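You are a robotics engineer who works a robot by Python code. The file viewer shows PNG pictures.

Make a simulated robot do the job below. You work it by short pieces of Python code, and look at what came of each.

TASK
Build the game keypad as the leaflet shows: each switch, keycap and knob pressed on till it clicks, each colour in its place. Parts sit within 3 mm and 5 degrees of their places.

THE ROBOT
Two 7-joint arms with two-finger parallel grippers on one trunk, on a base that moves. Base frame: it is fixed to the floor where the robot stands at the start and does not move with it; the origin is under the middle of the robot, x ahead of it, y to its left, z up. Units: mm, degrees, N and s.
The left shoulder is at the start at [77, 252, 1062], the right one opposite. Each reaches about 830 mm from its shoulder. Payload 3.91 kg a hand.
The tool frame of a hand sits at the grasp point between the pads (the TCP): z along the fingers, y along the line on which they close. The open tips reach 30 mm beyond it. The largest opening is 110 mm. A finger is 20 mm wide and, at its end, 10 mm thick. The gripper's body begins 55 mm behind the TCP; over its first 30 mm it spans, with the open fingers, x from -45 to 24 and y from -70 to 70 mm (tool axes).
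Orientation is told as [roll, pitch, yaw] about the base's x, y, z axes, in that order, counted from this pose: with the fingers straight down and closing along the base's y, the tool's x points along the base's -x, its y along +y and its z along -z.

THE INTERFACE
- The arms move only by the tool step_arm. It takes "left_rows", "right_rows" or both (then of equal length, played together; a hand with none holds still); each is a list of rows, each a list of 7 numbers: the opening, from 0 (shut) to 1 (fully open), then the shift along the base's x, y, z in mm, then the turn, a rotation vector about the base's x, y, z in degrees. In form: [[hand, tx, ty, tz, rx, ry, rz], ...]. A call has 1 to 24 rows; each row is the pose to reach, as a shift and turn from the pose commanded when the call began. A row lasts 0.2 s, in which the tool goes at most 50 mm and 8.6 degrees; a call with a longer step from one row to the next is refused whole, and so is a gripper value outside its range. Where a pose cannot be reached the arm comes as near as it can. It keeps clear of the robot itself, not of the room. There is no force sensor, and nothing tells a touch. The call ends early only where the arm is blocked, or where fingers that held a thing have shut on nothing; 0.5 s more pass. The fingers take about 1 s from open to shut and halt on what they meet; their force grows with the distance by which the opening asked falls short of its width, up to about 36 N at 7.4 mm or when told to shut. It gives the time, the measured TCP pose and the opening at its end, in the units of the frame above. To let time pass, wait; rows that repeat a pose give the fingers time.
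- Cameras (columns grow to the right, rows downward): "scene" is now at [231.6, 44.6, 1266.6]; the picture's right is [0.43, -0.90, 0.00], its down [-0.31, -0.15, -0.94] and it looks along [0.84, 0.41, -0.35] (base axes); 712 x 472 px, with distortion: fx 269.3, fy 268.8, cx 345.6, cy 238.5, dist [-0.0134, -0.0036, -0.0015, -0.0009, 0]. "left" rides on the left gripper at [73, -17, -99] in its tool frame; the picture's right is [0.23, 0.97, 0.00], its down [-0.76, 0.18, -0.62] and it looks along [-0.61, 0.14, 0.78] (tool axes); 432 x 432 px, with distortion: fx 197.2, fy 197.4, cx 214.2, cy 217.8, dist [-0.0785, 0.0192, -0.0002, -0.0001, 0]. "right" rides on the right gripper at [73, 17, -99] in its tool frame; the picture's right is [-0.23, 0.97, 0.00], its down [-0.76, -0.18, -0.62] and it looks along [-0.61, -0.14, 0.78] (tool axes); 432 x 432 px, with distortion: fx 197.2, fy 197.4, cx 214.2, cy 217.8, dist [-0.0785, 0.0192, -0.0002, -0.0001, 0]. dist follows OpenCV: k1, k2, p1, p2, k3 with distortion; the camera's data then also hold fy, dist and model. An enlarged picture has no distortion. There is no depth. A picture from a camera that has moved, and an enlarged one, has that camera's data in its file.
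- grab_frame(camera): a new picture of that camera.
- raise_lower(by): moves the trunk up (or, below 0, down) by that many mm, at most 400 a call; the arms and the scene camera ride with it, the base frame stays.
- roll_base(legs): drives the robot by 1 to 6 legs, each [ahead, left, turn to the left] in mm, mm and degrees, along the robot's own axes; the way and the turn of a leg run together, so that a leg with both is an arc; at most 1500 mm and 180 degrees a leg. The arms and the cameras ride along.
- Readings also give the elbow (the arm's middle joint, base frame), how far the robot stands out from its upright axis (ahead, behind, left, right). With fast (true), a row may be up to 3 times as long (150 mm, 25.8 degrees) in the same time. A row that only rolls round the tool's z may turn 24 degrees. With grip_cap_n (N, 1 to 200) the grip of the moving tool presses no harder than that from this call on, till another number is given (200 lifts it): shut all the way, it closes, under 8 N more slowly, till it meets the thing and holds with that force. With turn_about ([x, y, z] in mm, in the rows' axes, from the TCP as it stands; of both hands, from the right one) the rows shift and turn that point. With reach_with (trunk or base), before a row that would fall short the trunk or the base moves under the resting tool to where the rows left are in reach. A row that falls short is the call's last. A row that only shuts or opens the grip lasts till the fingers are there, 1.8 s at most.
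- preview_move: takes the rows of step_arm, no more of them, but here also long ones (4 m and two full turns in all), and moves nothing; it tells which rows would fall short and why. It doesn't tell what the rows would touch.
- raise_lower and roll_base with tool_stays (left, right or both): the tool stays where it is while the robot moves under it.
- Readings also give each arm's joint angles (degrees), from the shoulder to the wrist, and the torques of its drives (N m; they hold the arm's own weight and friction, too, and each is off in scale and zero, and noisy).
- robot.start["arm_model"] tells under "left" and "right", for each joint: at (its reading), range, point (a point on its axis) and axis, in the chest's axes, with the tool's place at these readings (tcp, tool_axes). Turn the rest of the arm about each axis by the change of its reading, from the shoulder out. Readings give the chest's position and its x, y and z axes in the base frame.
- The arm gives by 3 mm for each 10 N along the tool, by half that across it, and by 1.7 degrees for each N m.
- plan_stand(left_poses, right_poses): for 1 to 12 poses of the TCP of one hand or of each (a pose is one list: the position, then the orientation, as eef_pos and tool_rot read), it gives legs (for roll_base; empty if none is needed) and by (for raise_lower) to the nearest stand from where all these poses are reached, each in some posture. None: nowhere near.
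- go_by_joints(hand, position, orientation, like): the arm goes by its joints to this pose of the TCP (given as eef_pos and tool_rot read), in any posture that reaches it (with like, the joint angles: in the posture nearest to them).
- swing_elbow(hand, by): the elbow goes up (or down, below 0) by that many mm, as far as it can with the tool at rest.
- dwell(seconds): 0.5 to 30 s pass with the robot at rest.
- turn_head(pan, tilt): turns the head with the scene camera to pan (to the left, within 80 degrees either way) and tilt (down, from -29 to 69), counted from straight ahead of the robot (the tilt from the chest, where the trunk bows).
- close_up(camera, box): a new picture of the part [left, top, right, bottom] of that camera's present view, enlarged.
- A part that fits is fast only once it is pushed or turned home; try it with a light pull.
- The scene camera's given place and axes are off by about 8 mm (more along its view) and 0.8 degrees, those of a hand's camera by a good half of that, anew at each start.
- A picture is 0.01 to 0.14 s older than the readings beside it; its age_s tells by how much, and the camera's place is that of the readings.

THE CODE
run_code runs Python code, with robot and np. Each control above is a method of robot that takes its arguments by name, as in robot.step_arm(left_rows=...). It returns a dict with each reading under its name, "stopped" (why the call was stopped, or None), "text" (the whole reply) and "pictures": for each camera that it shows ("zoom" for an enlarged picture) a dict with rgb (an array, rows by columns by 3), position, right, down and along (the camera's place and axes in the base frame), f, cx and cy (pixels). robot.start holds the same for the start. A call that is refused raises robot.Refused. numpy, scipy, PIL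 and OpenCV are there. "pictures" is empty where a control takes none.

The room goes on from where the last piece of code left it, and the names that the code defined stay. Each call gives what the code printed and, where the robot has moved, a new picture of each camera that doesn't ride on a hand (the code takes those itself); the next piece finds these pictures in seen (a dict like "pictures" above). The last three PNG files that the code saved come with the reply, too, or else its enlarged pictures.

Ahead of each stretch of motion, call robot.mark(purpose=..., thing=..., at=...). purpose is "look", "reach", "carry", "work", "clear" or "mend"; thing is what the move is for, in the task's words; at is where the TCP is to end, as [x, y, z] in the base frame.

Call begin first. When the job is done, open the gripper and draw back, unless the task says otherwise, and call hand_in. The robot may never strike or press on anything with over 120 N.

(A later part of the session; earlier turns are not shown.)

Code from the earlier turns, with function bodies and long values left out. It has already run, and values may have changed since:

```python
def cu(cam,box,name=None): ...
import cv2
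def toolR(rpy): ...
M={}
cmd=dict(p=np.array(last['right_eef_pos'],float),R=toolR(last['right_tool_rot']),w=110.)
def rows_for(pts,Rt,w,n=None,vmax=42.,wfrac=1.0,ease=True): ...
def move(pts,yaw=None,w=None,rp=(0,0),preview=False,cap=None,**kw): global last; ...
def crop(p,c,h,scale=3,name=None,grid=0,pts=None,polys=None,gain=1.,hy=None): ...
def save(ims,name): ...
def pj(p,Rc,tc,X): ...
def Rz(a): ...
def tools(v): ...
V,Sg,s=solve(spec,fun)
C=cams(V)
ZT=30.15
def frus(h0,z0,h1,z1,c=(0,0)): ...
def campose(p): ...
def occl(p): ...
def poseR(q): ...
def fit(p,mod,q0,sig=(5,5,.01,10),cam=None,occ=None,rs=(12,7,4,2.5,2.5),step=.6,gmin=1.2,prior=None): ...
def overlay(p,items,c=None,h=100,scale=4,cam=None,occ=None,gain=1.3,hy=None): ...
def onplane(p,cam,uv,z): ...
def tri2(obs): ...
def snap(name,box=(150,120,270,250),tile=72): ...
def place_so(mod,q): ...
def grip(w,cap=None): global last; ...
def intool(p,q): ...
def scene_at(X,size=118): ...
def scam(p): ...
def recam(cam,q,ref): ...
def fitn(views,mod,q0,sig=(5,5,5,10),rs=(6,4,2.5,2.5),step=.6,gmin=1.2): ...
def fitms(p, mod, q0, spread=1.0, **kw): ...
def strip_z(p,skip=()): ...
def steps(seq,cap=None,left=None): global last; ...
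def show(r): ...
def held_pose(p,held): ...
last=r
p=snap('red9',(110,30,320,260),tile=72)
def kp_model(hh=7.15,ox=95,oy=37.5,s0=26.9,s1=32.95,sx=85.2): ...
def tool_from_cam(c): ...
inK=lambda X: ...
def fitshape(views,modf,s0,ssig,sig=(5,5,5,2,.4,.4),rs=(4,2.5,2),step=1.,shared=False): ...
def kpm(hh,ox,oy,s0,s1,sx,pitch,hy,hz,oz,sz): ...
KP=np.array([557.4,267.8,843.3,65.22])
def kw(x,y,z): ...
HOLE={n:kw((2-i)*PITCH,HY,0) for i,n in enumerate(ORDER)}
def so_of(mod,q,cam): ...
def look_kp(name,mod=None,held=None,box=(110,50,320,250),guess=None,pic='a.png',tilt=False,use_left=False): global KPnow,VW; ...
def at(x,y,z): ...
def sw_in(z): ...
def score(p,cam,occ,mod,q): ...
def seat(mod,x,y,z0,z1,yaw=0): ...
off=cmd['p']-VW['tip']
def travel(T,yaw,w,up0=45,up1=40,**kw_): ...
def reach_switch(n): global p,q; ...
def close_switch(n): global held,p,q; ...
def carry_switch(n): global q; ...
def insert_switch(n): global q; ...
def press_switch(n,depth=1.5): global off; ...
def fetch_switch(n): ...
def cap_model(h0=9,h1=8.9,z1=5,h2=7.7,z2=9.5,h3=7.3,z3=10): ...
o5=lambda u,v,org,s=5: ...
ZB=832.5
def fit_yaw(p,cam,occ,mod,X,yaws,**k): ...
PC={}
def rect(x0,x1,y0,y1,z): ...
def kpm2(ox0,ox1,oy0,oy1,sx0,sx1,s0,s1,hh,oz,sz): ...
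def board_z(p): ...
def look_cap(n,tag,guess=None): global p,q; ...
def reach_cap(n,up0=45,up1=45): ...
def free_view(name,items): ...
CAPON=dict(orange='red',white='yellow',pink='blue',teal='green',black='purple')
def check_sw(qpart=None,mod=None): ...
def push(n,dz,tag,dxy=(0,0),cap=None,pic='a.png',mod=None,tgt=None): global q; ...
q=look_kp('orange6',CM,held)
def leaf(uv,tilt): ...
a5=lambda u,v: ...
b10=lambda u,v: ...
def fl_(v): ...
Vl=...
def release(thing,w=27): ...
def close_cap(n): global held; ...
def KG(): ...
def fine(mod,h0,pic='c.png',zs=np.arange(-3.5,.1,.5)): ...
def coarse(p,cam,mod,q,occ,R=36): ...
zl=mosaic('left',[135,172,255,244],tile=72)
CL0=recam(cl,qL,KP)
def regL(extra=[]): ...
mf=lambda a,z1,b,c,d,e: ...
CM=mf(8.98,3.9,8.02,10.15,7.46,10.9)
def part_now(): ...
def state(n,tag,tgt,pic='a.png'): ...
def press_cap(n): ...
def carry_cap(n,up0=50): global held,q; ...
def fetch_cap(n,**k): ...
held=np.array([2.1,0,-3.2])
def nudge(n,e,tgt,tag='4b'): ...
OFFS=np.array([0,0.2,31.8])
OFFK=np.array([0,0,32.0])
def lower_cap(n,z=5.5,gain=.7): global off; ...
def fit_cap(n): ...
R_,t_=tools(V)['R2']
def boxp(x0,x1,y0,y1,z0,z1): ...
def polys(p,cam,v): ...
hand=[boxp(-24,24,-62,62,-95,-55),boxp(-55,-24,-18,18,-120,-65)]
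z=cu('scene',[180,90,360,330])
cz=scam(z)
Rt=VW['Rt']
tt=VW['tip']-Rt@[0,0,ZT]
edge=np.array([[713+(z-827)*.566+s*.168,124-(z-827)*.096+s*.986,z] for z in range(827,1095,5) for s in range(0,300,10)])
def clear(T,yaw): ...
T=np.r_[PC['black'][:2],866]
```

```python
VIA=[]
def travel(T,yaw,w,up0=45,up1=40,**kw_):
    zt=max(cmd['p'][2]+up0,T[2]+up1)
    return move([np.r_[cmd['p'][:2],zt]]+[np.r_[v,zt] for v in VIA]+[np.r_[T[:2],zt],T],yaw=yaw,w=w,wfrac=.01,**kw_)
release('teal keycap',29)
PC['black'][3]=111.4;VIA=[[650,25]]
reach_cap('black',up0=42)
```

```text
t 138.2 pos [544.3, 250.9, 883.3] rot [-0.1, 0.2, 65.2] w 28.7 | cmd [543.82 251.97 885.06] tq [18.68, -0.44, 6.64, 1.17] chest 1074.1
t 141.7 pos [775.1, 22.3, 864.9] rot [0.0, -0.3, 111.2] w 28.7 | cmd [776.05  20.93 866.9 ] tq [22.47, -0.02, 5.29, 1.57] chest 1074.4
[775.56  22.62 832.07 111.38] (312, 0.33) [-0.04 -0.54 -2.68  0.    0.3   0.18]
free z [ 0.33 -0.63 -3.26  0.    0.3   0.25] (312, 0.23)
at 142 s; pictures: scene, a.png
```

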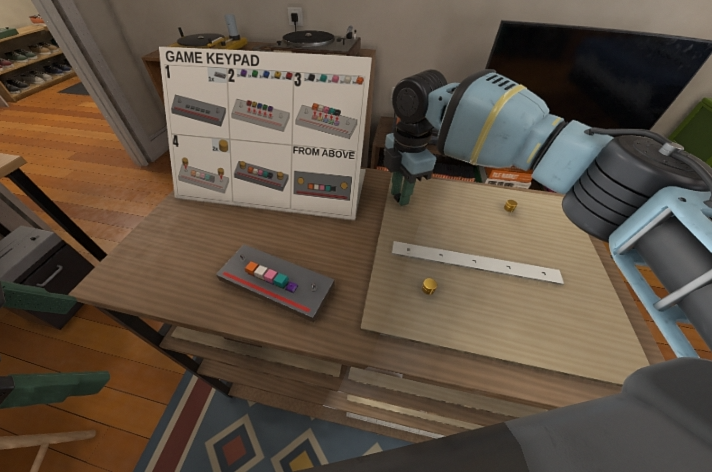

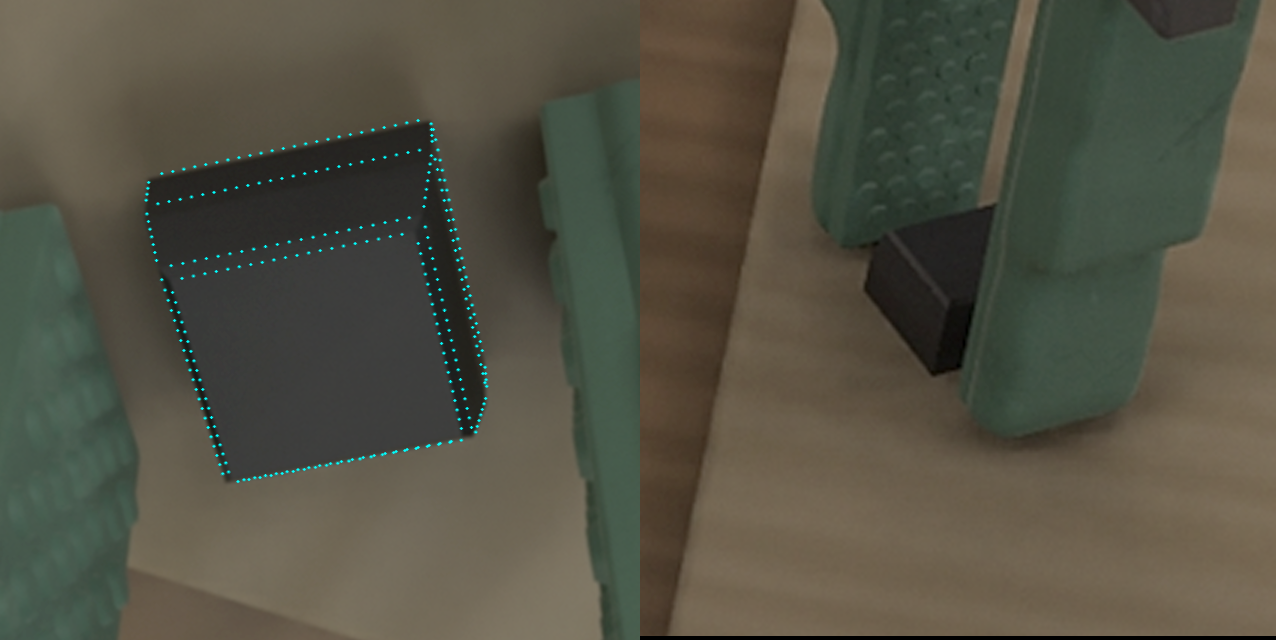

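```python
if close_cap('black'): carry_cap('black');check_sw(q,CM)
VIA=[]
```

```text
t 142.8 pos [777.7, 18.7, 863.5] rot [0.0, -0.3, 111.2] w 17.7 | cmd [777.25  19.32 866.52] tq [22.2, -0.97, 5.4, 1.25] chest 1074.4
[776.64  21.59 831.06 111.54] (167, 0.27) [ 2.91 -0.06 -2.31  0.    0.3   0.34]
free z [ 2.99 -0.09 -2.43  0.    0.3   0.36] (167, 0.28)
t 146.1 pos [533.3, 231.4, 887.9] rot [0.0, -0.2, 65.5] w 17.7 | cmd [534.66 232.69 891.11] tq [18.41, -1.1, 6.66, 0.77] chest 1074.9
keypad [556.93 266.18 843.04  65.43  -0.25  -0.06] (253, 0.12) | tips in keypad [-41.4    6.99  14.59] rpy [ 0.16 -0.4   0.07]
part: expected [-38.47   7.    12.3 ] seen [-39.07   7.13  13.4 ] yaw 0.34 [] (254, 0.49) scene (293, 0.1) in hand [ 2.33  0.14 -1.21]
left reg (687, 0.18) [(1.18, 3.6, -3.56), (1.15, 3.46, -3.31), (1.24, 3.32, -3.06), (1.29, 3.19, -2.81), (1.32, 3.05, -2.56), (1.45, 2.91, -2.31), (1.71, 2.77, -2.06), (1.8, 2.64, -1.81), (1.66, 2.65, -1.56), (1.57, 2.36, -1.31), (1.47, 2.22, -1.06)]
in hand [ 2.64  0.   -1.81] part [-38.75   6.99  12.8 ]
target [-38.1    5.93   0.  ]
  switches seen by p [-0.12  0.13  0.  ] (129, 0.49)
  switches seen by zs [-0.11  0.11 -0.  ] (67, 0.38)
at 146 s; pictures: scene, a.png, b.png
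```

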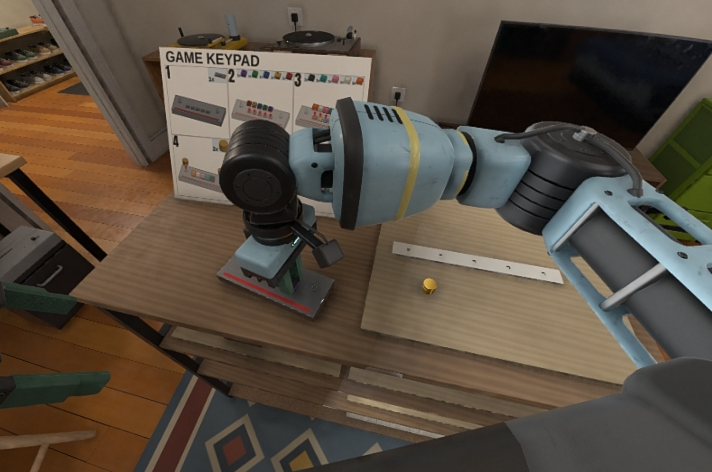

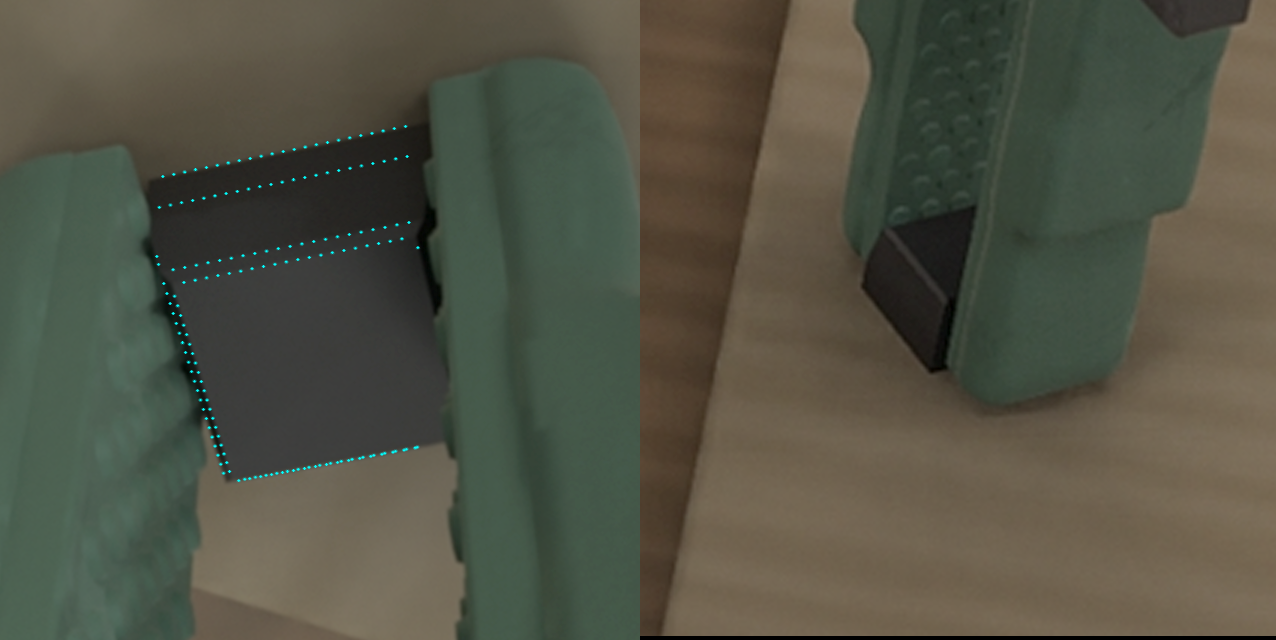

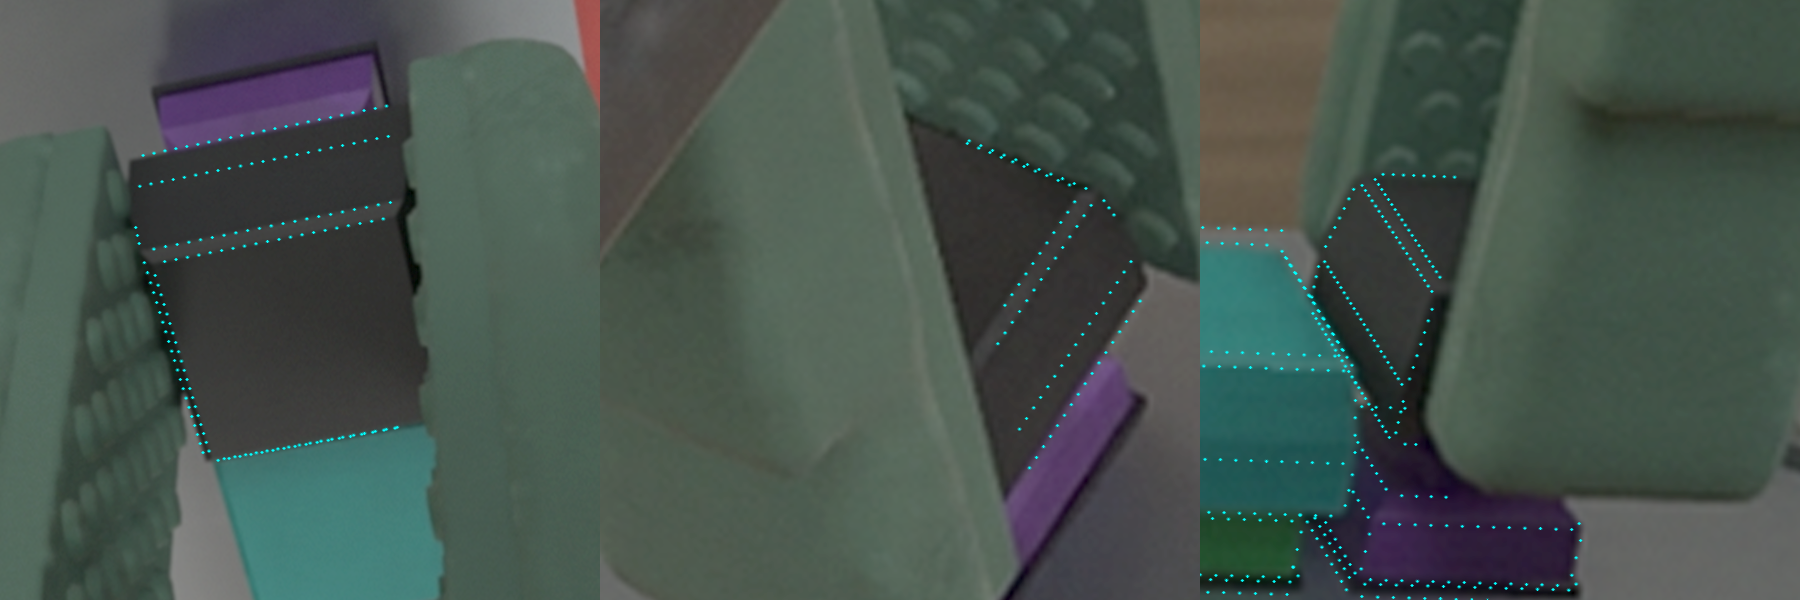

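```python
fit_cap('black')
```

```text
t 147.3 pos [535.4, 232.7, 883.3] rot [0.0, -0.2, 65.6] w 17.7 | cmd [535.46 232.82 883.8 ] tq [17.9, -0.87, 6.24, 1.24] chest 1075.0
keypad [558.28 267.32 843.76  65.47  -0.24  -0.05] (246, 0.13) | tips in keypad [-40.92   6.41   9.26] rpy [ 0.15 -0.4   0.13]
  err [-0.17  0.49  7.47] give [0.02 0.1  1.97]
t 147.8 pos [535.3, 232.5, 881.6] rot [0.1, -0.5, 65.1] w 17.6 | cmd [535.46 232.82 879.02] tq [14.56, 0.04, 3.69, 1.23] chest 1075.0
keypad [557.97 267.39 842.97  65.41  -0.23   0.02] (251, 0.11) | tips in keypad [-40.92   6.13   8.34] rpy [ 0.18 -0.71 -0.31]
  err [-0.17  0.19  6.57] give [ 0.02 -0.18  5.84]
t 148.4 pos [535.3, 232.7, 881.4] rot [-0.3, 0.1, 65.0] w 17.9 | cmd [535.46 232.82 886.42] tq [20.43, -1.16, 8.29, 0.91] chest 1074.8
keypad [558.09 267.19 843.07  65.29  -0.33  -0.08] (248, 0.12) | tips in keypad [-40.95   6.1    8.01] rpy [-0.09 -0.16 -0.29]
  err [-0.21  0.15  6.21] give [-0.   -0.21 -1.89]
left reg (678, 0.17) [(1.16, 3.76, -3.31), (1.11, 3.62, -3.06), (1.17, 3.49, -2.81), (1.4, 3.35, -2.56), (1.5, 3.21, -2.31), (1.45, 3.07, -2.06), (1.53, 2.94, -1.81), (1.76, 2.8, -1.56), (1.72, 2.81, -1.31), (1.51, 2.52, -1.06), (1.4, 2.39, -0.81)]
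in hand [ 2.8   0.   -1.56] part [-38.15   6.08   6.46]
True
at 148 s; pictures: scene, a.png, c.png
```

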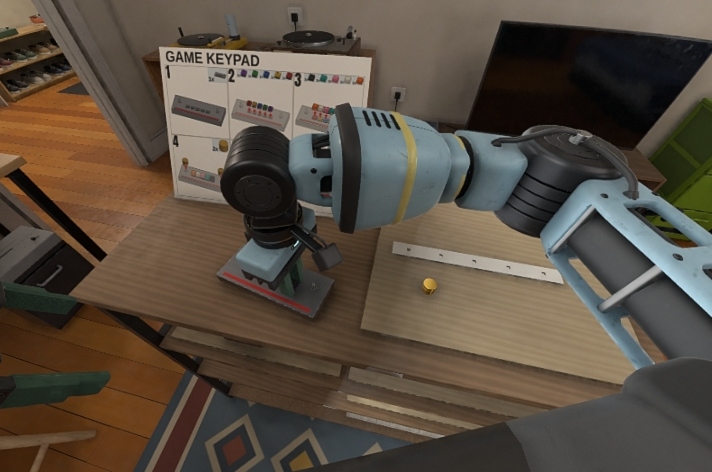

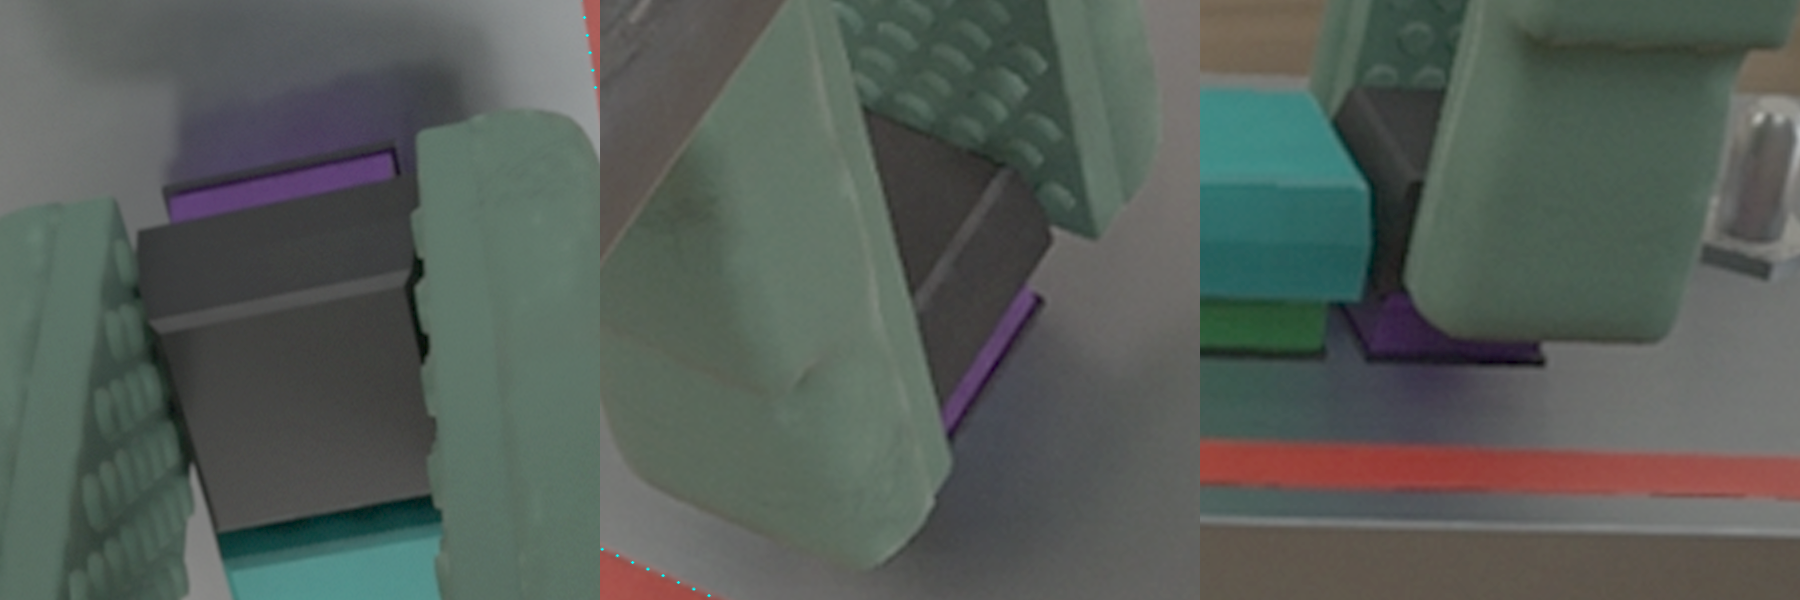

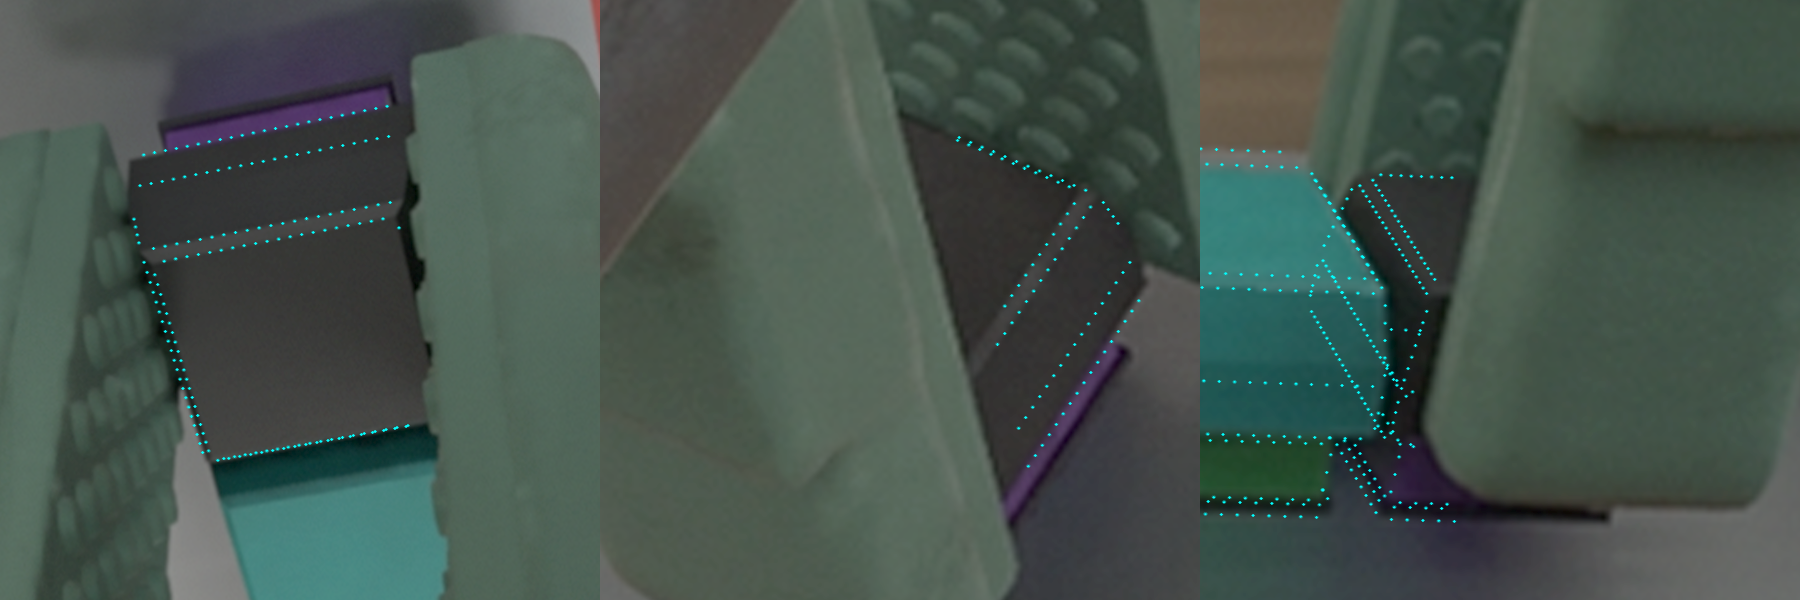

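```python
def knob_model(r=11,H=18,ch=1.,rt=None):
    def mod(q,cam):
        c=poseR(q).T@(cam[1]-np.array(q[:3]));az=np.arctan2(c[1],c[0]);al=np.arccos(min(1,r/np.hypot(c[0],c[1])))
        P=lambda a,rr,z:np.array([rr*np.cos(a),rr*np.sin(a),z])
        arc=lambda a0,a1,rr,z,n=14:[(P(a,rr,z),P(b,rr,z)) for a,b in zip(np.linspace(a0,a1,n+1)[:-1],np.linspace(a0,a1,n+1)[1:])]
        k=1/np.cos(np.pi/28)
        ed=arc(az-al,az+al,r*k,0.3)+arc(az+al,az+2*np.pi-al,(r-ch*.15)*k,H-ch*.55)+[(P(az+s*al,r,0),P(az+s*al,r,H-ch)) for s in(1,-1)]
        X=[];T=[];I=[]
        for i,(a,b) in enumerate(ed):
            for u in([.5] if i<28 else np.linspace(.1,.9,7)): X.append(a+(b-a)*u);T.append((b-a)/np.linalg.norm(b-a));I.append(i)
        return dict(so=[],ed=ed,XT=(np.array(X),np.array(T),np.array(I)))
    return mod
k1=tri2([(M['S2'],C['S2'],(1400,764)),(M['R1'],C['R1'],(840,416))]);k2=tri2([(M['S2'],C['S2'],(1897,271)),(M['R2'],C['R2'],(26,566))]);print(k1,k2)
c_r4=recam(campose(M['red4']),np.r_[596.2,-90.0,837.4,76.58],V['sp'])
vs=[(M['S2'],C['S2'],[]),(M['R1'],C['R1'],[]),(M['red4'],c_r4,[])]
best=[]
for r_ in(10.8,11,11.2):
    for H in(16,17,18,19,20):
        m=knob_model(r_,H);qq=fitn(vs,m,np.r_[k1[:2],ZB,0],sig=(3,3,.3,.001),rs=(6,4,2.5,2));best.append((round(sum(score(*v,m,qq) for v in vs),2),r_,H,qq))
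best.sort(key=lambda b:-b[0]);print(best[:5])
KN=knob_model(best[0][1],best[0][2]);PK={1:best[0][3]}
vs2=[(M['S2'],C['S2'],[]),(M['R2'],C['R2'],[])]
X=onplane(M['S2'],C['S2'],(1897,271),ZB+best[0][2]);PK[2]=fitn(vs2,KN,np.r_[X[:2],ZB,0],sig=(3,3,.3,.001),rs=(8,6,4,2.5,2));print(PK,fit.info)
ims=[]
for k,vv in((1,vs),(2,vs2)):
    for pp,cc,_ in vv:
        hh=90 if pp is M['red4'] else 60;c=pj(pp,*cc,PK[k][:3]+[0,0,9])[0];im=overlay(pp,[(KN,PK[k])],c=c,cam=cc,occ=[],h=hh,scale=180/hh)
        o=np.round(c-hh)
        for a in(160,170,180,190,200):
            u=(pj(pp,*cc,PK[k][:3]+Rz(a)@[11,0,5])[0]-o)*180/hh;cv2.circle(im,(int(u[0]),int(u[1])),2,(255,0,0) if a==180 else (0,0,255),-1)
        ims.append(im)
save(ims,'a.png')
for nm,a,b in(('R',(687.5,764),(224.5,323)),('L',(255,588),(629,712))): print(nm,inK(tri2([(M['S2'],recam(C['S2'],np.array([556.76,267.53,843.65,65.13,-.19,.11]),KP),a),(M['L1'],recam(C['L1'],np.array([557.61,268.15,842.72,65.25,-.07,-.17]),KP),b)])))
```

```text
[540.57   5.01 848.18] [ 742.21 -216.36  850.92]
[(1.7, 10.8, 18, array([539.36,   5.43, 832.67,  -0.  ])), (1.7, 10.8, 19, array([539.2 ,   5.56, 832.56,   0.  ])), (1.67, 11, 17, array([539.86,   5.13, 832.29,  -0.  ])), (1.64, 11, 18, array([539.49,   5.34, 832.5 ,  -0.  ])), (1.59, 10.8, 16, array([539.32,   5.37, 832.67,  -0.  ]))]
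{1: array([539.36,   5.43, 832.67,  -0.  ]), 2: array([ 743.64, -218.29,  832.57,    0.  ])} (71, 0.38)
R [-72.04  -8.01  14.27]
L [72.74 -8.99 12.04]
at 148 s; pictures: a.png
```

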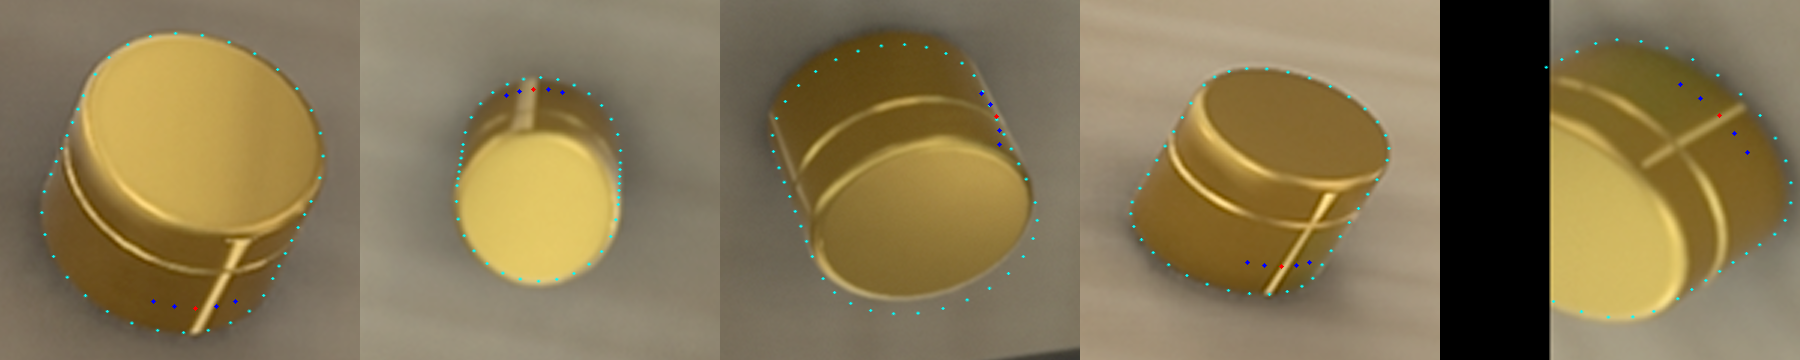

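```python
az,el=np.radians(Vl['ae']);r_=np.array([-np.cos(az),-np.sin(az),0]);u_=np.array([np.sin(az)*np.sin(el),-np.cos(az)*np.sin(el),np.cos(el)])
for x,topv,botv,ul in((72.5,(308,71),(330,309),(228,404)),(-72.5,(1445,394),(1460,630),(1363,1543))):
    a=(leaf([a5(*topv),a5(*botv)],Vl['tilt'][0])-Vl['o'])/Vl['s'];c=np.array([x,-8.1,0])@u_
    print('top',(a[0,1]-c-10.5*np.sin(el))/np.cos(el),'bottom',(a[1,1]-c+11*np.sin(el))/np.cos(el))
def shaft_model(r=3,H=14,hn=1.8,rn=6.0,a0=0):
    base=knob_model(r,H,1.6)
    def mod(q,cam):
        m=base(q,cam);P=lambda i,z:np.array([rn*np.cos(np.radians(30+a0+60*i)),rn*np.sin(np.radians(30+a0+60*i)),z])
        ed=[(a+[0,0,4],b) for a,b in m['ed'][28:]]+[(P(i,hn),P(i+1,hn)) for i in range(6)]
        return dict(so=[frus(r*.72,hn,r*.72,H)],ed=ed)
    return mod
regL();vs=[(VW[a],VW[c],VW['occ'],kw(-72.4,-8.1,0)) for a,c in(('p','cR'),('zs','cS'))]
cS2=recam(C['S2'],np.array([556.76,267.53,843.65,65.13,-.19,.11]),KP);cL1=recam(C['L1'],np.array([557.61,268.15,842.72,65.25,-.07,-.17]),KP)
vs+=[(M['L1'],cL1,[],vs[0][3]),(M['S2'],cS2,[],vs[0][3]),(zl,CL0,[],vs[0][3])]
ss,Qs=fitshape(vs,lambda r,hn,rn:shaft_model(r,14,hn,rn),[3,1.8,6],.4,sig=(1,1,.01,2),rs=(5,3,2,2),step=.4,shared=True);print(ss,inK(Qs[0]));SH=shaft_model(ss[0],14,ss[1],ss[2]);qR=Qs[0]
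vl=[(VW['zl'],VW['cL'],[]),(M['L1'],cL1,[]),(M['S2'],cS2,[])]
qLs=fitn(vl,SH,kw(72.4,-8.1,0),sig=(1,1,.01,2),rs=(3,2,2),step=.4);print(inK(qLs),fit.info)
save([overlay(v[0],[(SH,qR)],cam=v[1],occ=v[2],h=(90 if i==0 else 36),scale=(2 if i==0 else 5),gain=1.6) for i,v in enumerate(vs)],'a.png')
save([overlay(v[0],[(SH,qLs)],cam=v[1],occ=v[2],h=36,scale=5,gain=1.6) for i,v in enumerate(vl)],'b.png')
```

```text
top 19.780954944481042 bottom 2.3079753203323174
top 19.857659201687003 bottom 2.5449084453741078
res [0.55, 0.17, 0.13, 0.17, 0.24]
[3.01 2.16 6.06] [-72.07  -8.01   0.  ]
[72.13 -8.07  0.  ] (287, 0.17)
at 148 s; pictures: a.png, b.png
```

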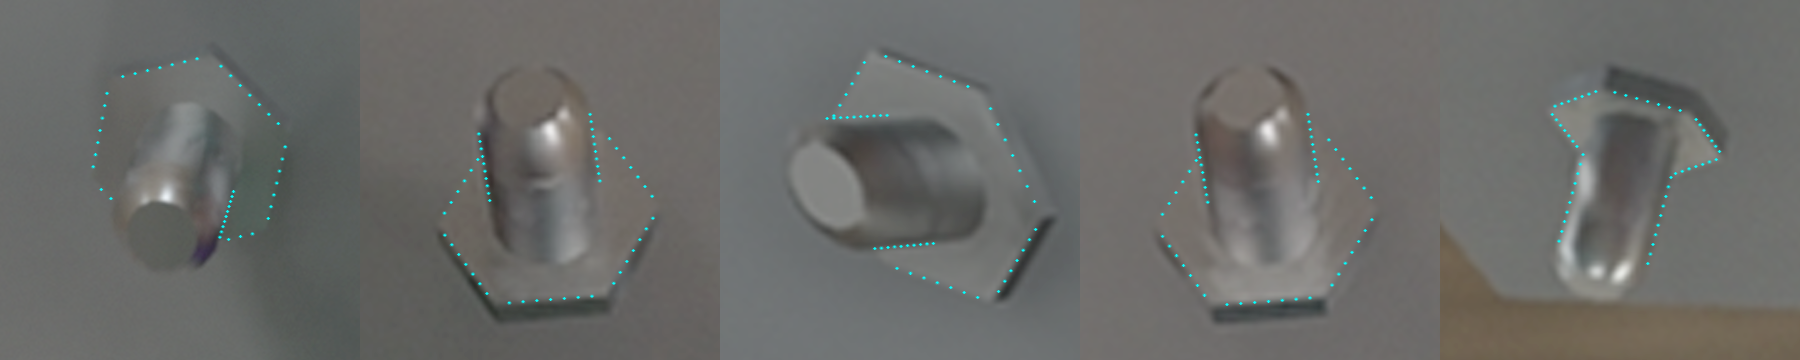

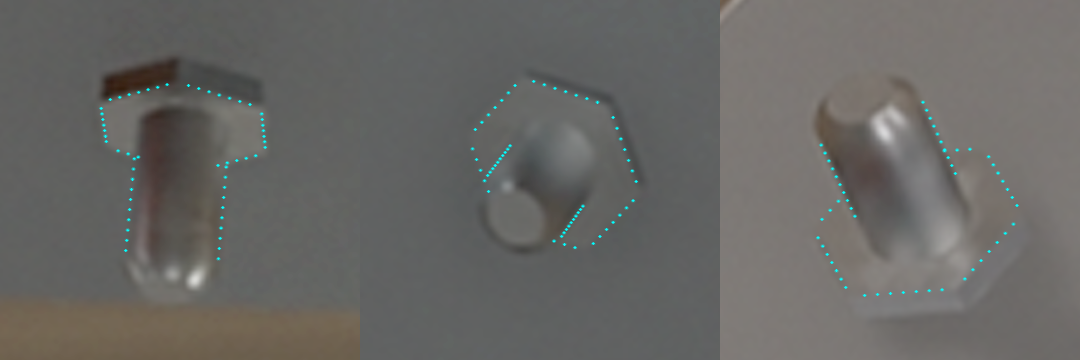

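```python
SHAFT={2:kw(72.1,-8.03,0),1:kw(-72.07,-8.0,0)}
def look_knob(k,tag,guess=None):
    global p,q
    p=snap('knob%d%s'%(k,tag),(135,115,285,258));g=np.r_[PK[k][:2],board_z(p),0] if guess is None else np.r_[guess[:3],0]
    q=fitms(p,KN,g,sig=(4,4,.01,.001),rs=(14,8,5,3,2.5));print(q,fit.info,intool(p,q)[:3]);inf=fit.info
    z=scene_at(q[:3])
    save([overlay(p,[(KN,q)],h=190,scale=2),crop(z,pj(z,*scam(z),q[:3])[0],126,3,gain=1.3)],'a.png');fit.info=inf
def reach_knob(k):
    T=np.r_[PK[k][:2],ZB+4.5]+OFFS
    robot.mark(purpose='reach',thing='knob',at=list(map(float,T)))
    travel(T,KP[3],35,cap=15,up0=48,up1=55,vmax=47)
    look_knob(k,'1')
release('black keycap',35)
reach_knob(2)
sn,Qs=fitshape([(p,campose(p),occl(p),q)],lambda r,H,ch:(lambda q,c:{**knob_model(r,H,ch)(q,c)}),[10.9,18,1],[.3,1,.5],sig=(2,2,.3,.001),rs=(5,3,2),step=2);print(sn,Qs)
```

```text
t 149.2 pos [536.1, 234.0, 884.2] rot [-0.3, 0.1, 65.0] w 34.8 | cmd [535.46 232.82 885.42] tq [18.06, -1.22, 6.59, 1.1] chest 1074.9
t 153.3 pos [743.9, -217.2, 866.6] rot [0.0, 0.0, 65.3] w 34.8 | cmd [ 743.64 -218.09  868.8 ] tq [17.27, -0.26, 6.25, 0.95] chest 1072.4
[ 744.01 -217.64  831.98    0.  ] (42, 0.69) [-0.35 -0.29 -4.47]
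res [0.27]
[11.05 17.56  1.12] [array([ 744.26, -217.55,  831.99,    0.  ])]
at 153 s; pictures: scene, a.png
```

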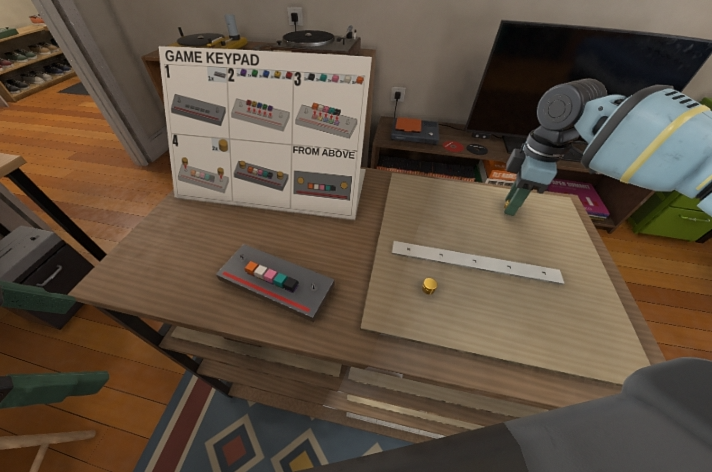

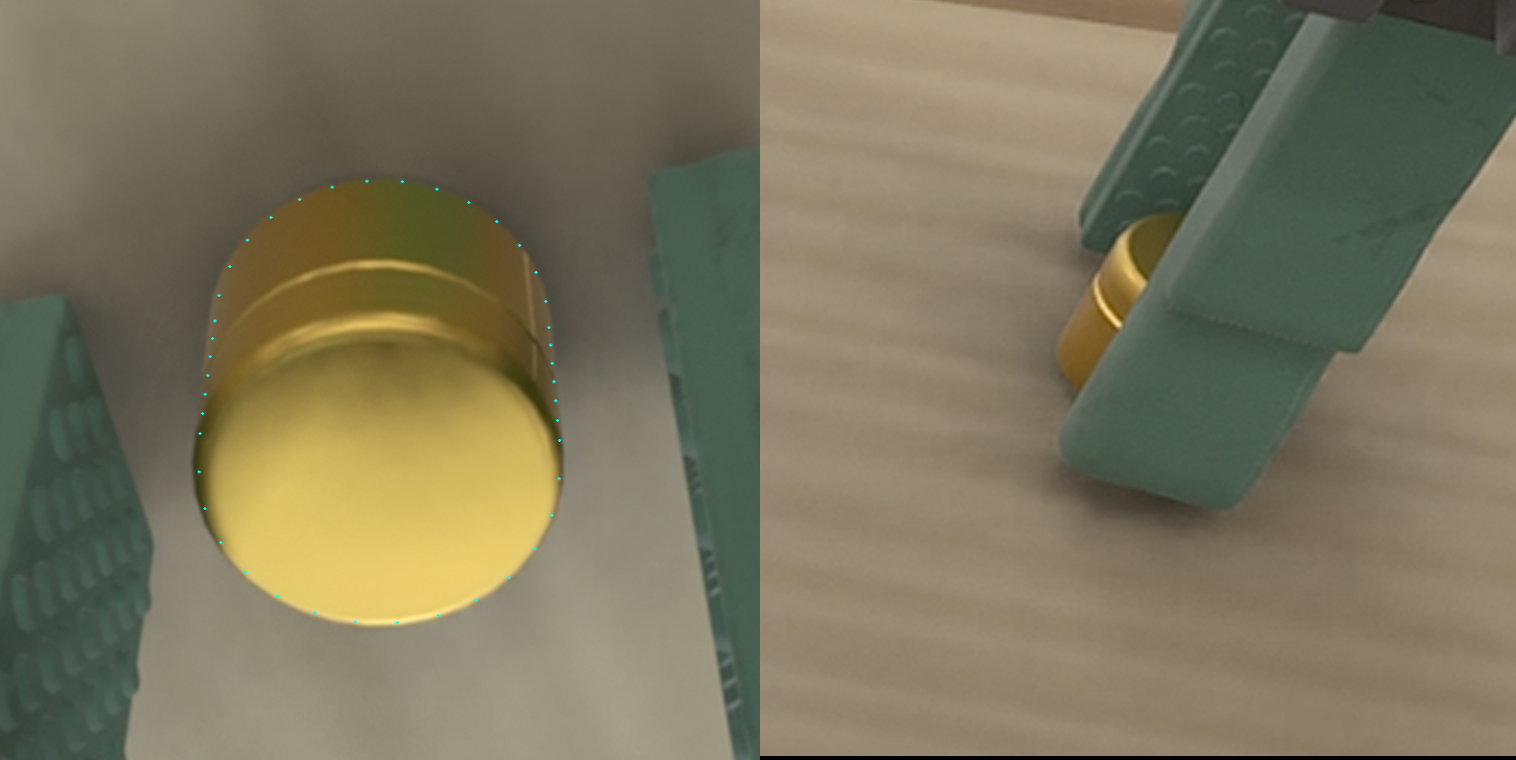

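```python
KN=knob_model(11.03,17.8,1.1)
KBOX=dict(so=[frus(11,0,11,18)],ed=[])
_so=so_of
def so_of(mod,q,cam): return place_so(KBOX,q) if mod is KN else _so(mod,q,cam)
def close_knob(k):
    global held
    h=intool(p,q)[:3]
    if abs(h[0])>1.2 or abs(h[1])>.9:
        P1=cmd['p']+Rz(p['rpy'][2])@[h[0]*.8,h[1]*.8,0];steps([(P1,29),(P1,0)],cap=20);h[0]=0
    else: grip(0,cap=20)
    look_knob(k,'2',guess=held_pose(dict(tcp=np.array(last['right_eef_pos']),rpy=last['right_tool_rot']),np.array([h[0],0,h[2]])))
    held=intool(p,q)[:3]*[1,0,1];return 20.5<p['w']<22.5
def carry_knob(k):
    global q,held
    T=SHAFT[k][:3]+[0,0,18]-Rz(KP[3])@held+OFFK
    robot.mark(purpose='carry',thing='knob',at=list(map(float,T-[0,0,15.7])))
    travel(T,KP[3],0,up0=55,up1=42,vmax=47)
    look_kp('knob%d3'%k,KN,held,pic=None);held,q=fine(KN,held,pic='b.png',zs=held[2]+np.arange(-1.25,1.3,.25));print('target',inK(SHAFT[k]))
OFFK=np.array([0.3,0.3,32.3])
if close_knob(2): carry_knob(2)
```

```text
t 154.4 pos [744.0, -217.1, 866.5] rot [0.0, 0.0, 65.3] w 21.1 | cmd [ 743.64 -218.09  868.8 ] tq [17.74, 0.23, 6.15, 1.35] chest 1072.4
[ 744.07 -217.35  831.88    0.  ] (20, 0.35) [-0.2  -0.17 -4.47]
t 159.2 pos [595.6, 332.3, 897.5] rot [0.0, 0.0, 65.3] w 21.1 | cmd [595.29 330.37 898.07] tq [19.9, -1.04, 5.47, 0.91] chest 1072.8
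keypad [558.15 267.57 843.64  65.56  -0.23   0.14] (354, 0.09) | tips in keypad [74.31 -7.31 24.06] rpy [-0.03 -0.27 -0.26]
part: expected [74.14 -7.31 19.59] seen [74.38 -7.55 19.13] yaw -0.27 [] (40, 0.45) scene (584, 0.17) in hand [ 0.04 -0.24 -4.94]
left reg (703, 0.18) [(0.94, 0.64, -5.72), (1.05, 0.5, -5.47), (1.07, 0.22, -5.22), (1.09, 0.08, -4.97), (1.14, -0.06, -4.72), (1.15, -0.8, -4.47), (1.23, -0.48, -4.22), (1.36, -0.77, -3.97), (1.44, -0.76, -3.72), (1.34, -0.75, -3.47), (1.34, -0.73, -3.22)]
in hand [-0.76  0.   -3.72] part [73.57 -7.3  20.33]
target [72.1  -8.03  0.  ]
at 159 s; pictures: scene, a.png, b.png
```

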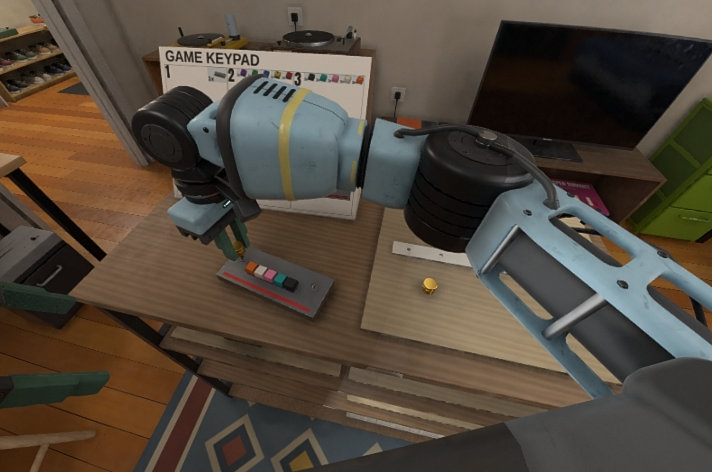

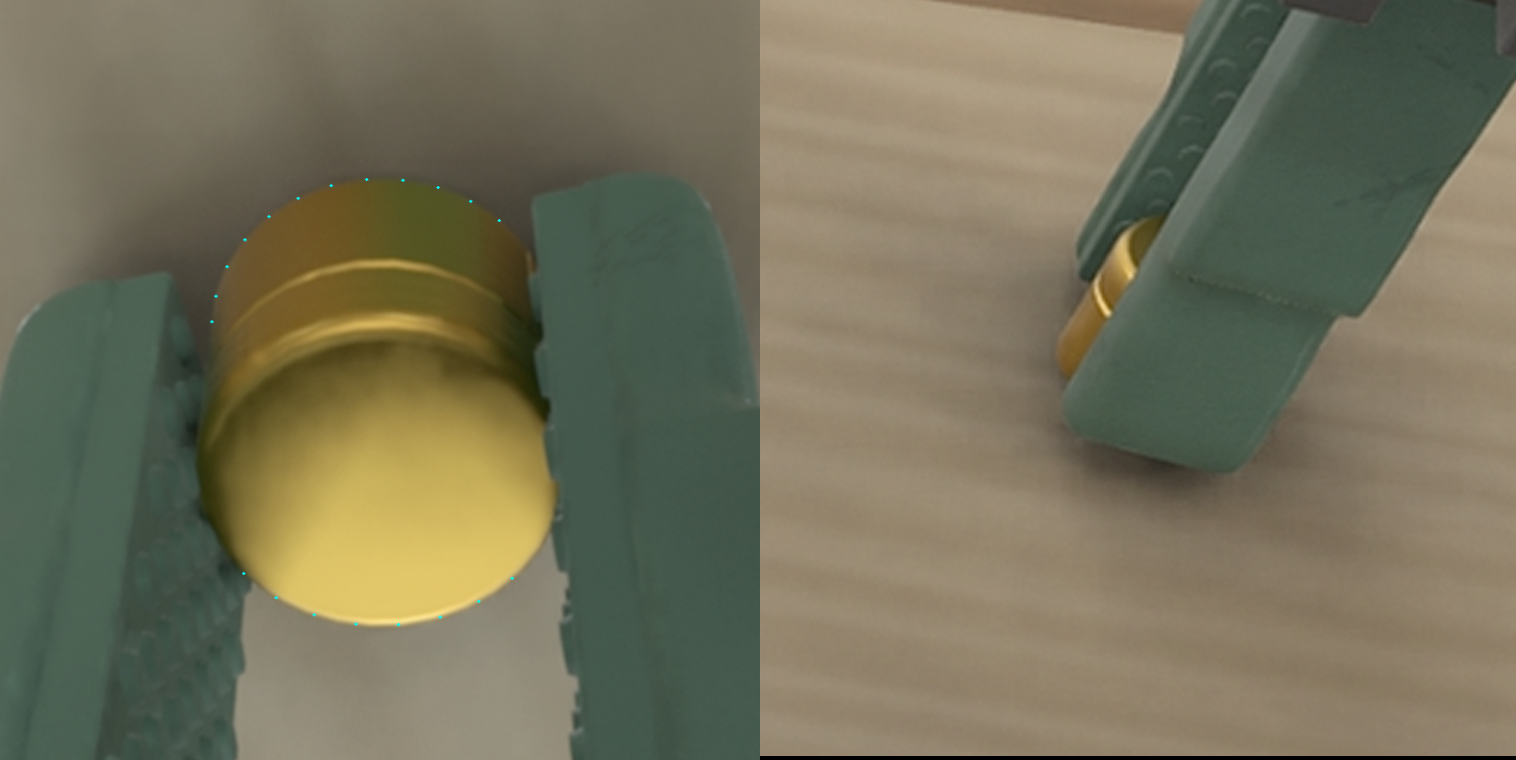

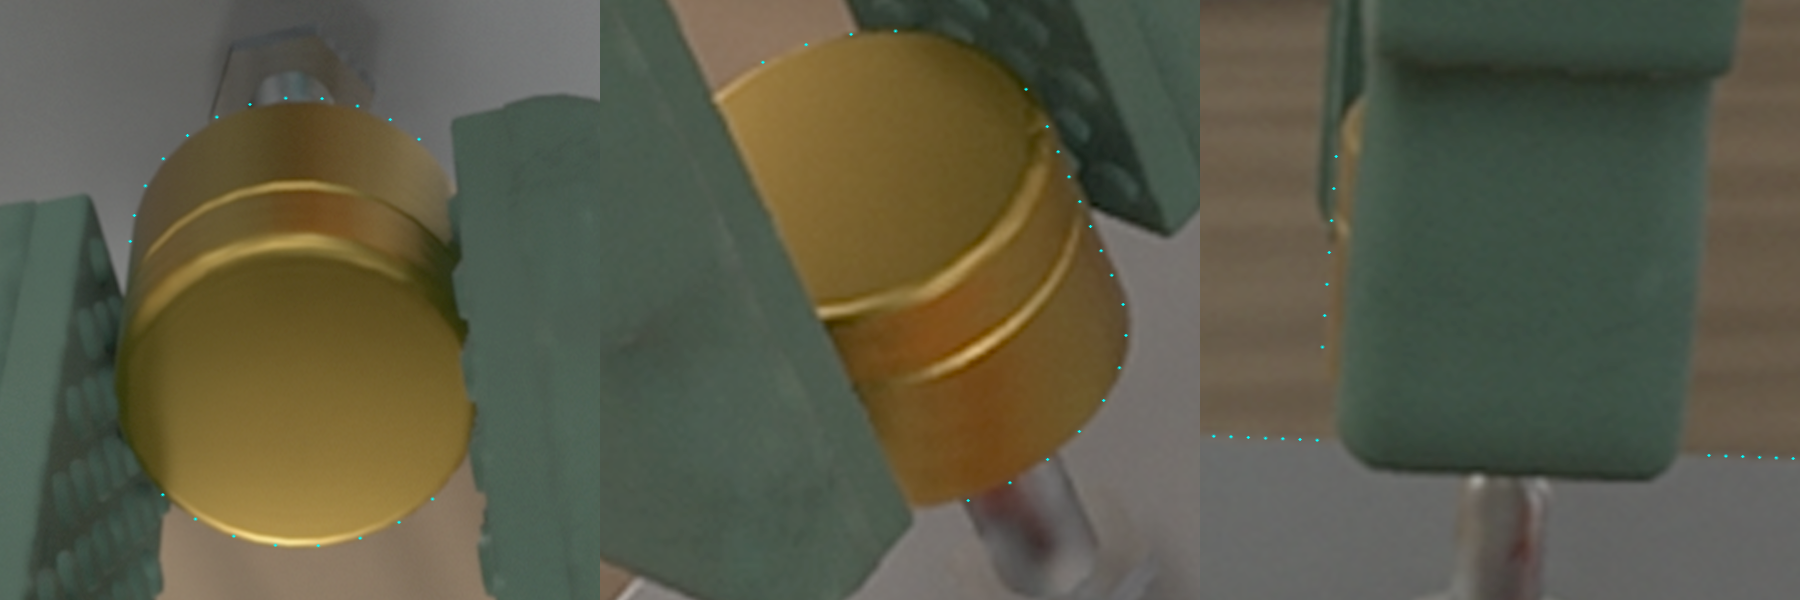

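```python
held=np.array([-.65,0,-3.8])
def lower_knob(k,z,tag,gain=.85,newoff=True):
    global off
    if newoff: off=cmd['p']-VW['tip']
    tgt=SHAFT[k];d=(tgt[:3]+[0,0,z]-part_now())*[gain,gain,1];c0=cmd['p'].copy()
    steps([(c0+d*[.85,.85,.15],0),(c0+d*[1,1,.45],0),(c0+d*[1,1,.8],0),(c0+d,0)])
    return state('knob%d'%k,tag,tgt)
e,g=lower_knob(2,12.5,'4')
```

```text
t 160.2 pos [595.0, 330.0, 890.4] rot [-0.1, -0.2, 65.2] w 21.1 | cmd [595.29 328.9  890.32] tq [18.28, -0.11, 4.34, 1.39] chest 1072.8
keypad [558.09 267.41 843.38  65.47  -0.22   0.09] (362, 0.09) | tips in keypad [72.3  -7.65 17.16] rpy [-0.09 -0.43 -0.27]
  err [-0.42  0.38 13.36] give [-0.67  0.28  0.86]
at 160 s; pictures: scene, a.png
```

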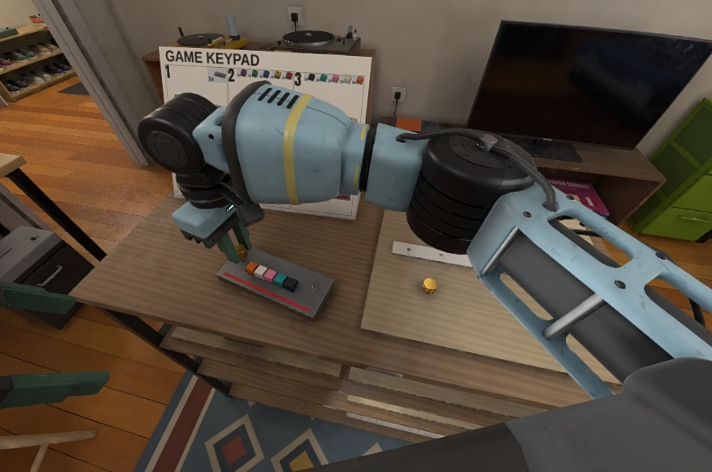

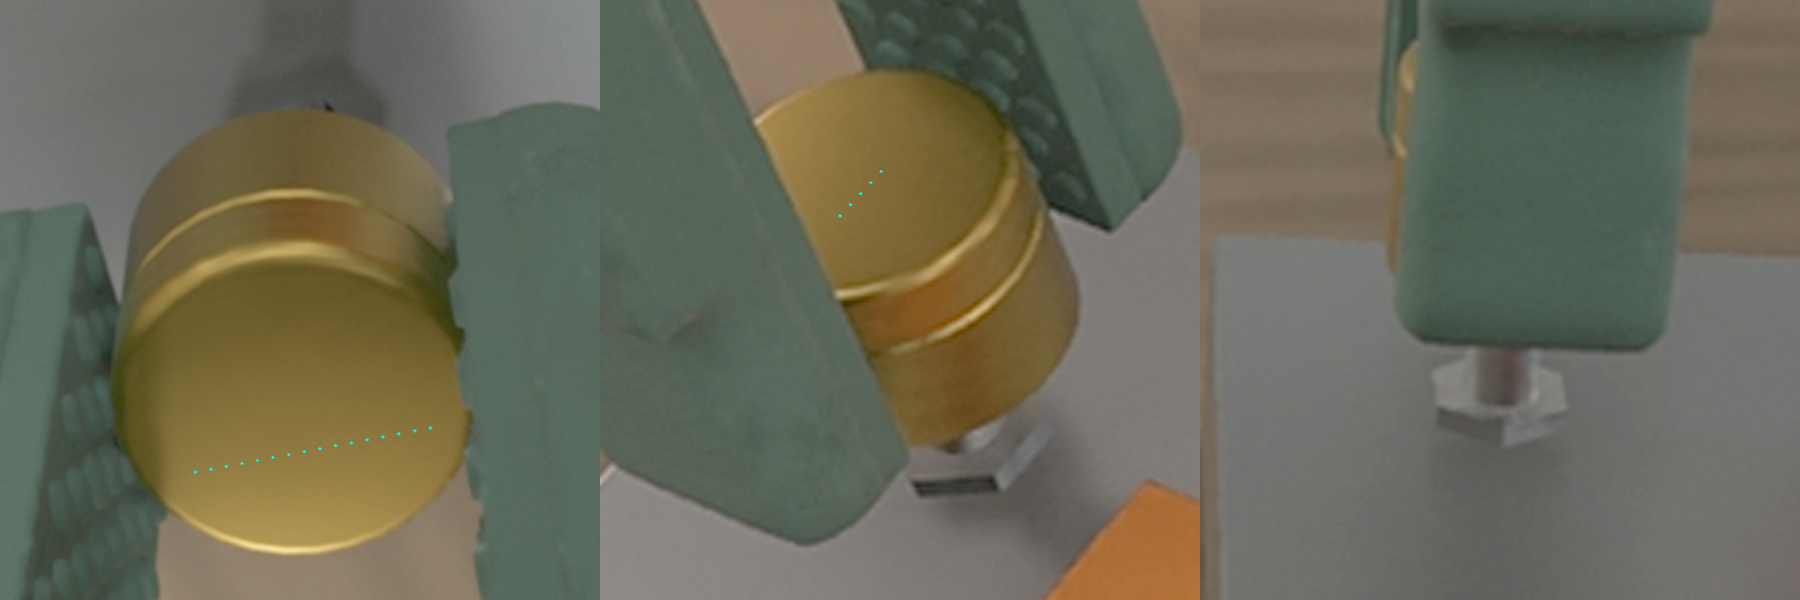

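```python
def state(n,tag,tgt,pic='a.png'):
    look_kp(n+tag,KN,held,pic=pic);e=inK(part_now())-inK(tgt);g=Rz(-KP[3])@(VW['tip']+off-cmd['p']);print('  err',e,'give',g);return e,g
e,g=state('knob2','4',SHAFT[2],None)
c0=cmd['p']-Rz(KP[3])@[e[0],e[1]*.8,0]
steps([(c0,0),(c0-[0,0,1.5],0),(c0-[0,0,3.5],0)])
e,g=state('knob2','5',SHAFT[2])
```

```text
keypad [558.09 267.41 843.39  65.47  -0.22   0.09] (355, 0.1) | tips in keypad [72.3  -7.65 17.16] rpy [-0.09 -0.44 -0.27]
part: expected [71.68 -7.65 13.36] seen [72.17 -7.83 12.52] yaw -0.35 [] (40, 0.59) scene (575, 0.18) in hand [-0.16 -0.18 -4.64]
  err [-0.42  0.38 13.36] give [-0.67  0.28  0.86]
t 161.2 pos [595.7, 329.9, 883.7] rot [0.1, 0.1, 65.2] w 21.1 | cmd [595.74 329.15 886.82] tq [19.99, -0.96, 5.34, 1.38] chest 1072.8
keypad [558.18 266.89 842.54  65.46  -0.27   0.24] (351, 0.1) | tips in keypad [72.78 -7.89 11.46] rpy [-0.01 -0.24 -0.26]
part: expected [72.15 -7.89  7.66] seen [72.6  -8.08  6.93] yaw -0.44 [] (40, 0.54) scene (571, 0.17) in hand [-0.2  -0.18 -4.54]
  err [0.05 0.14 7.66] give [-0.61  0.33 -1.34]
at 161 s; pictures: scene, a.png
```

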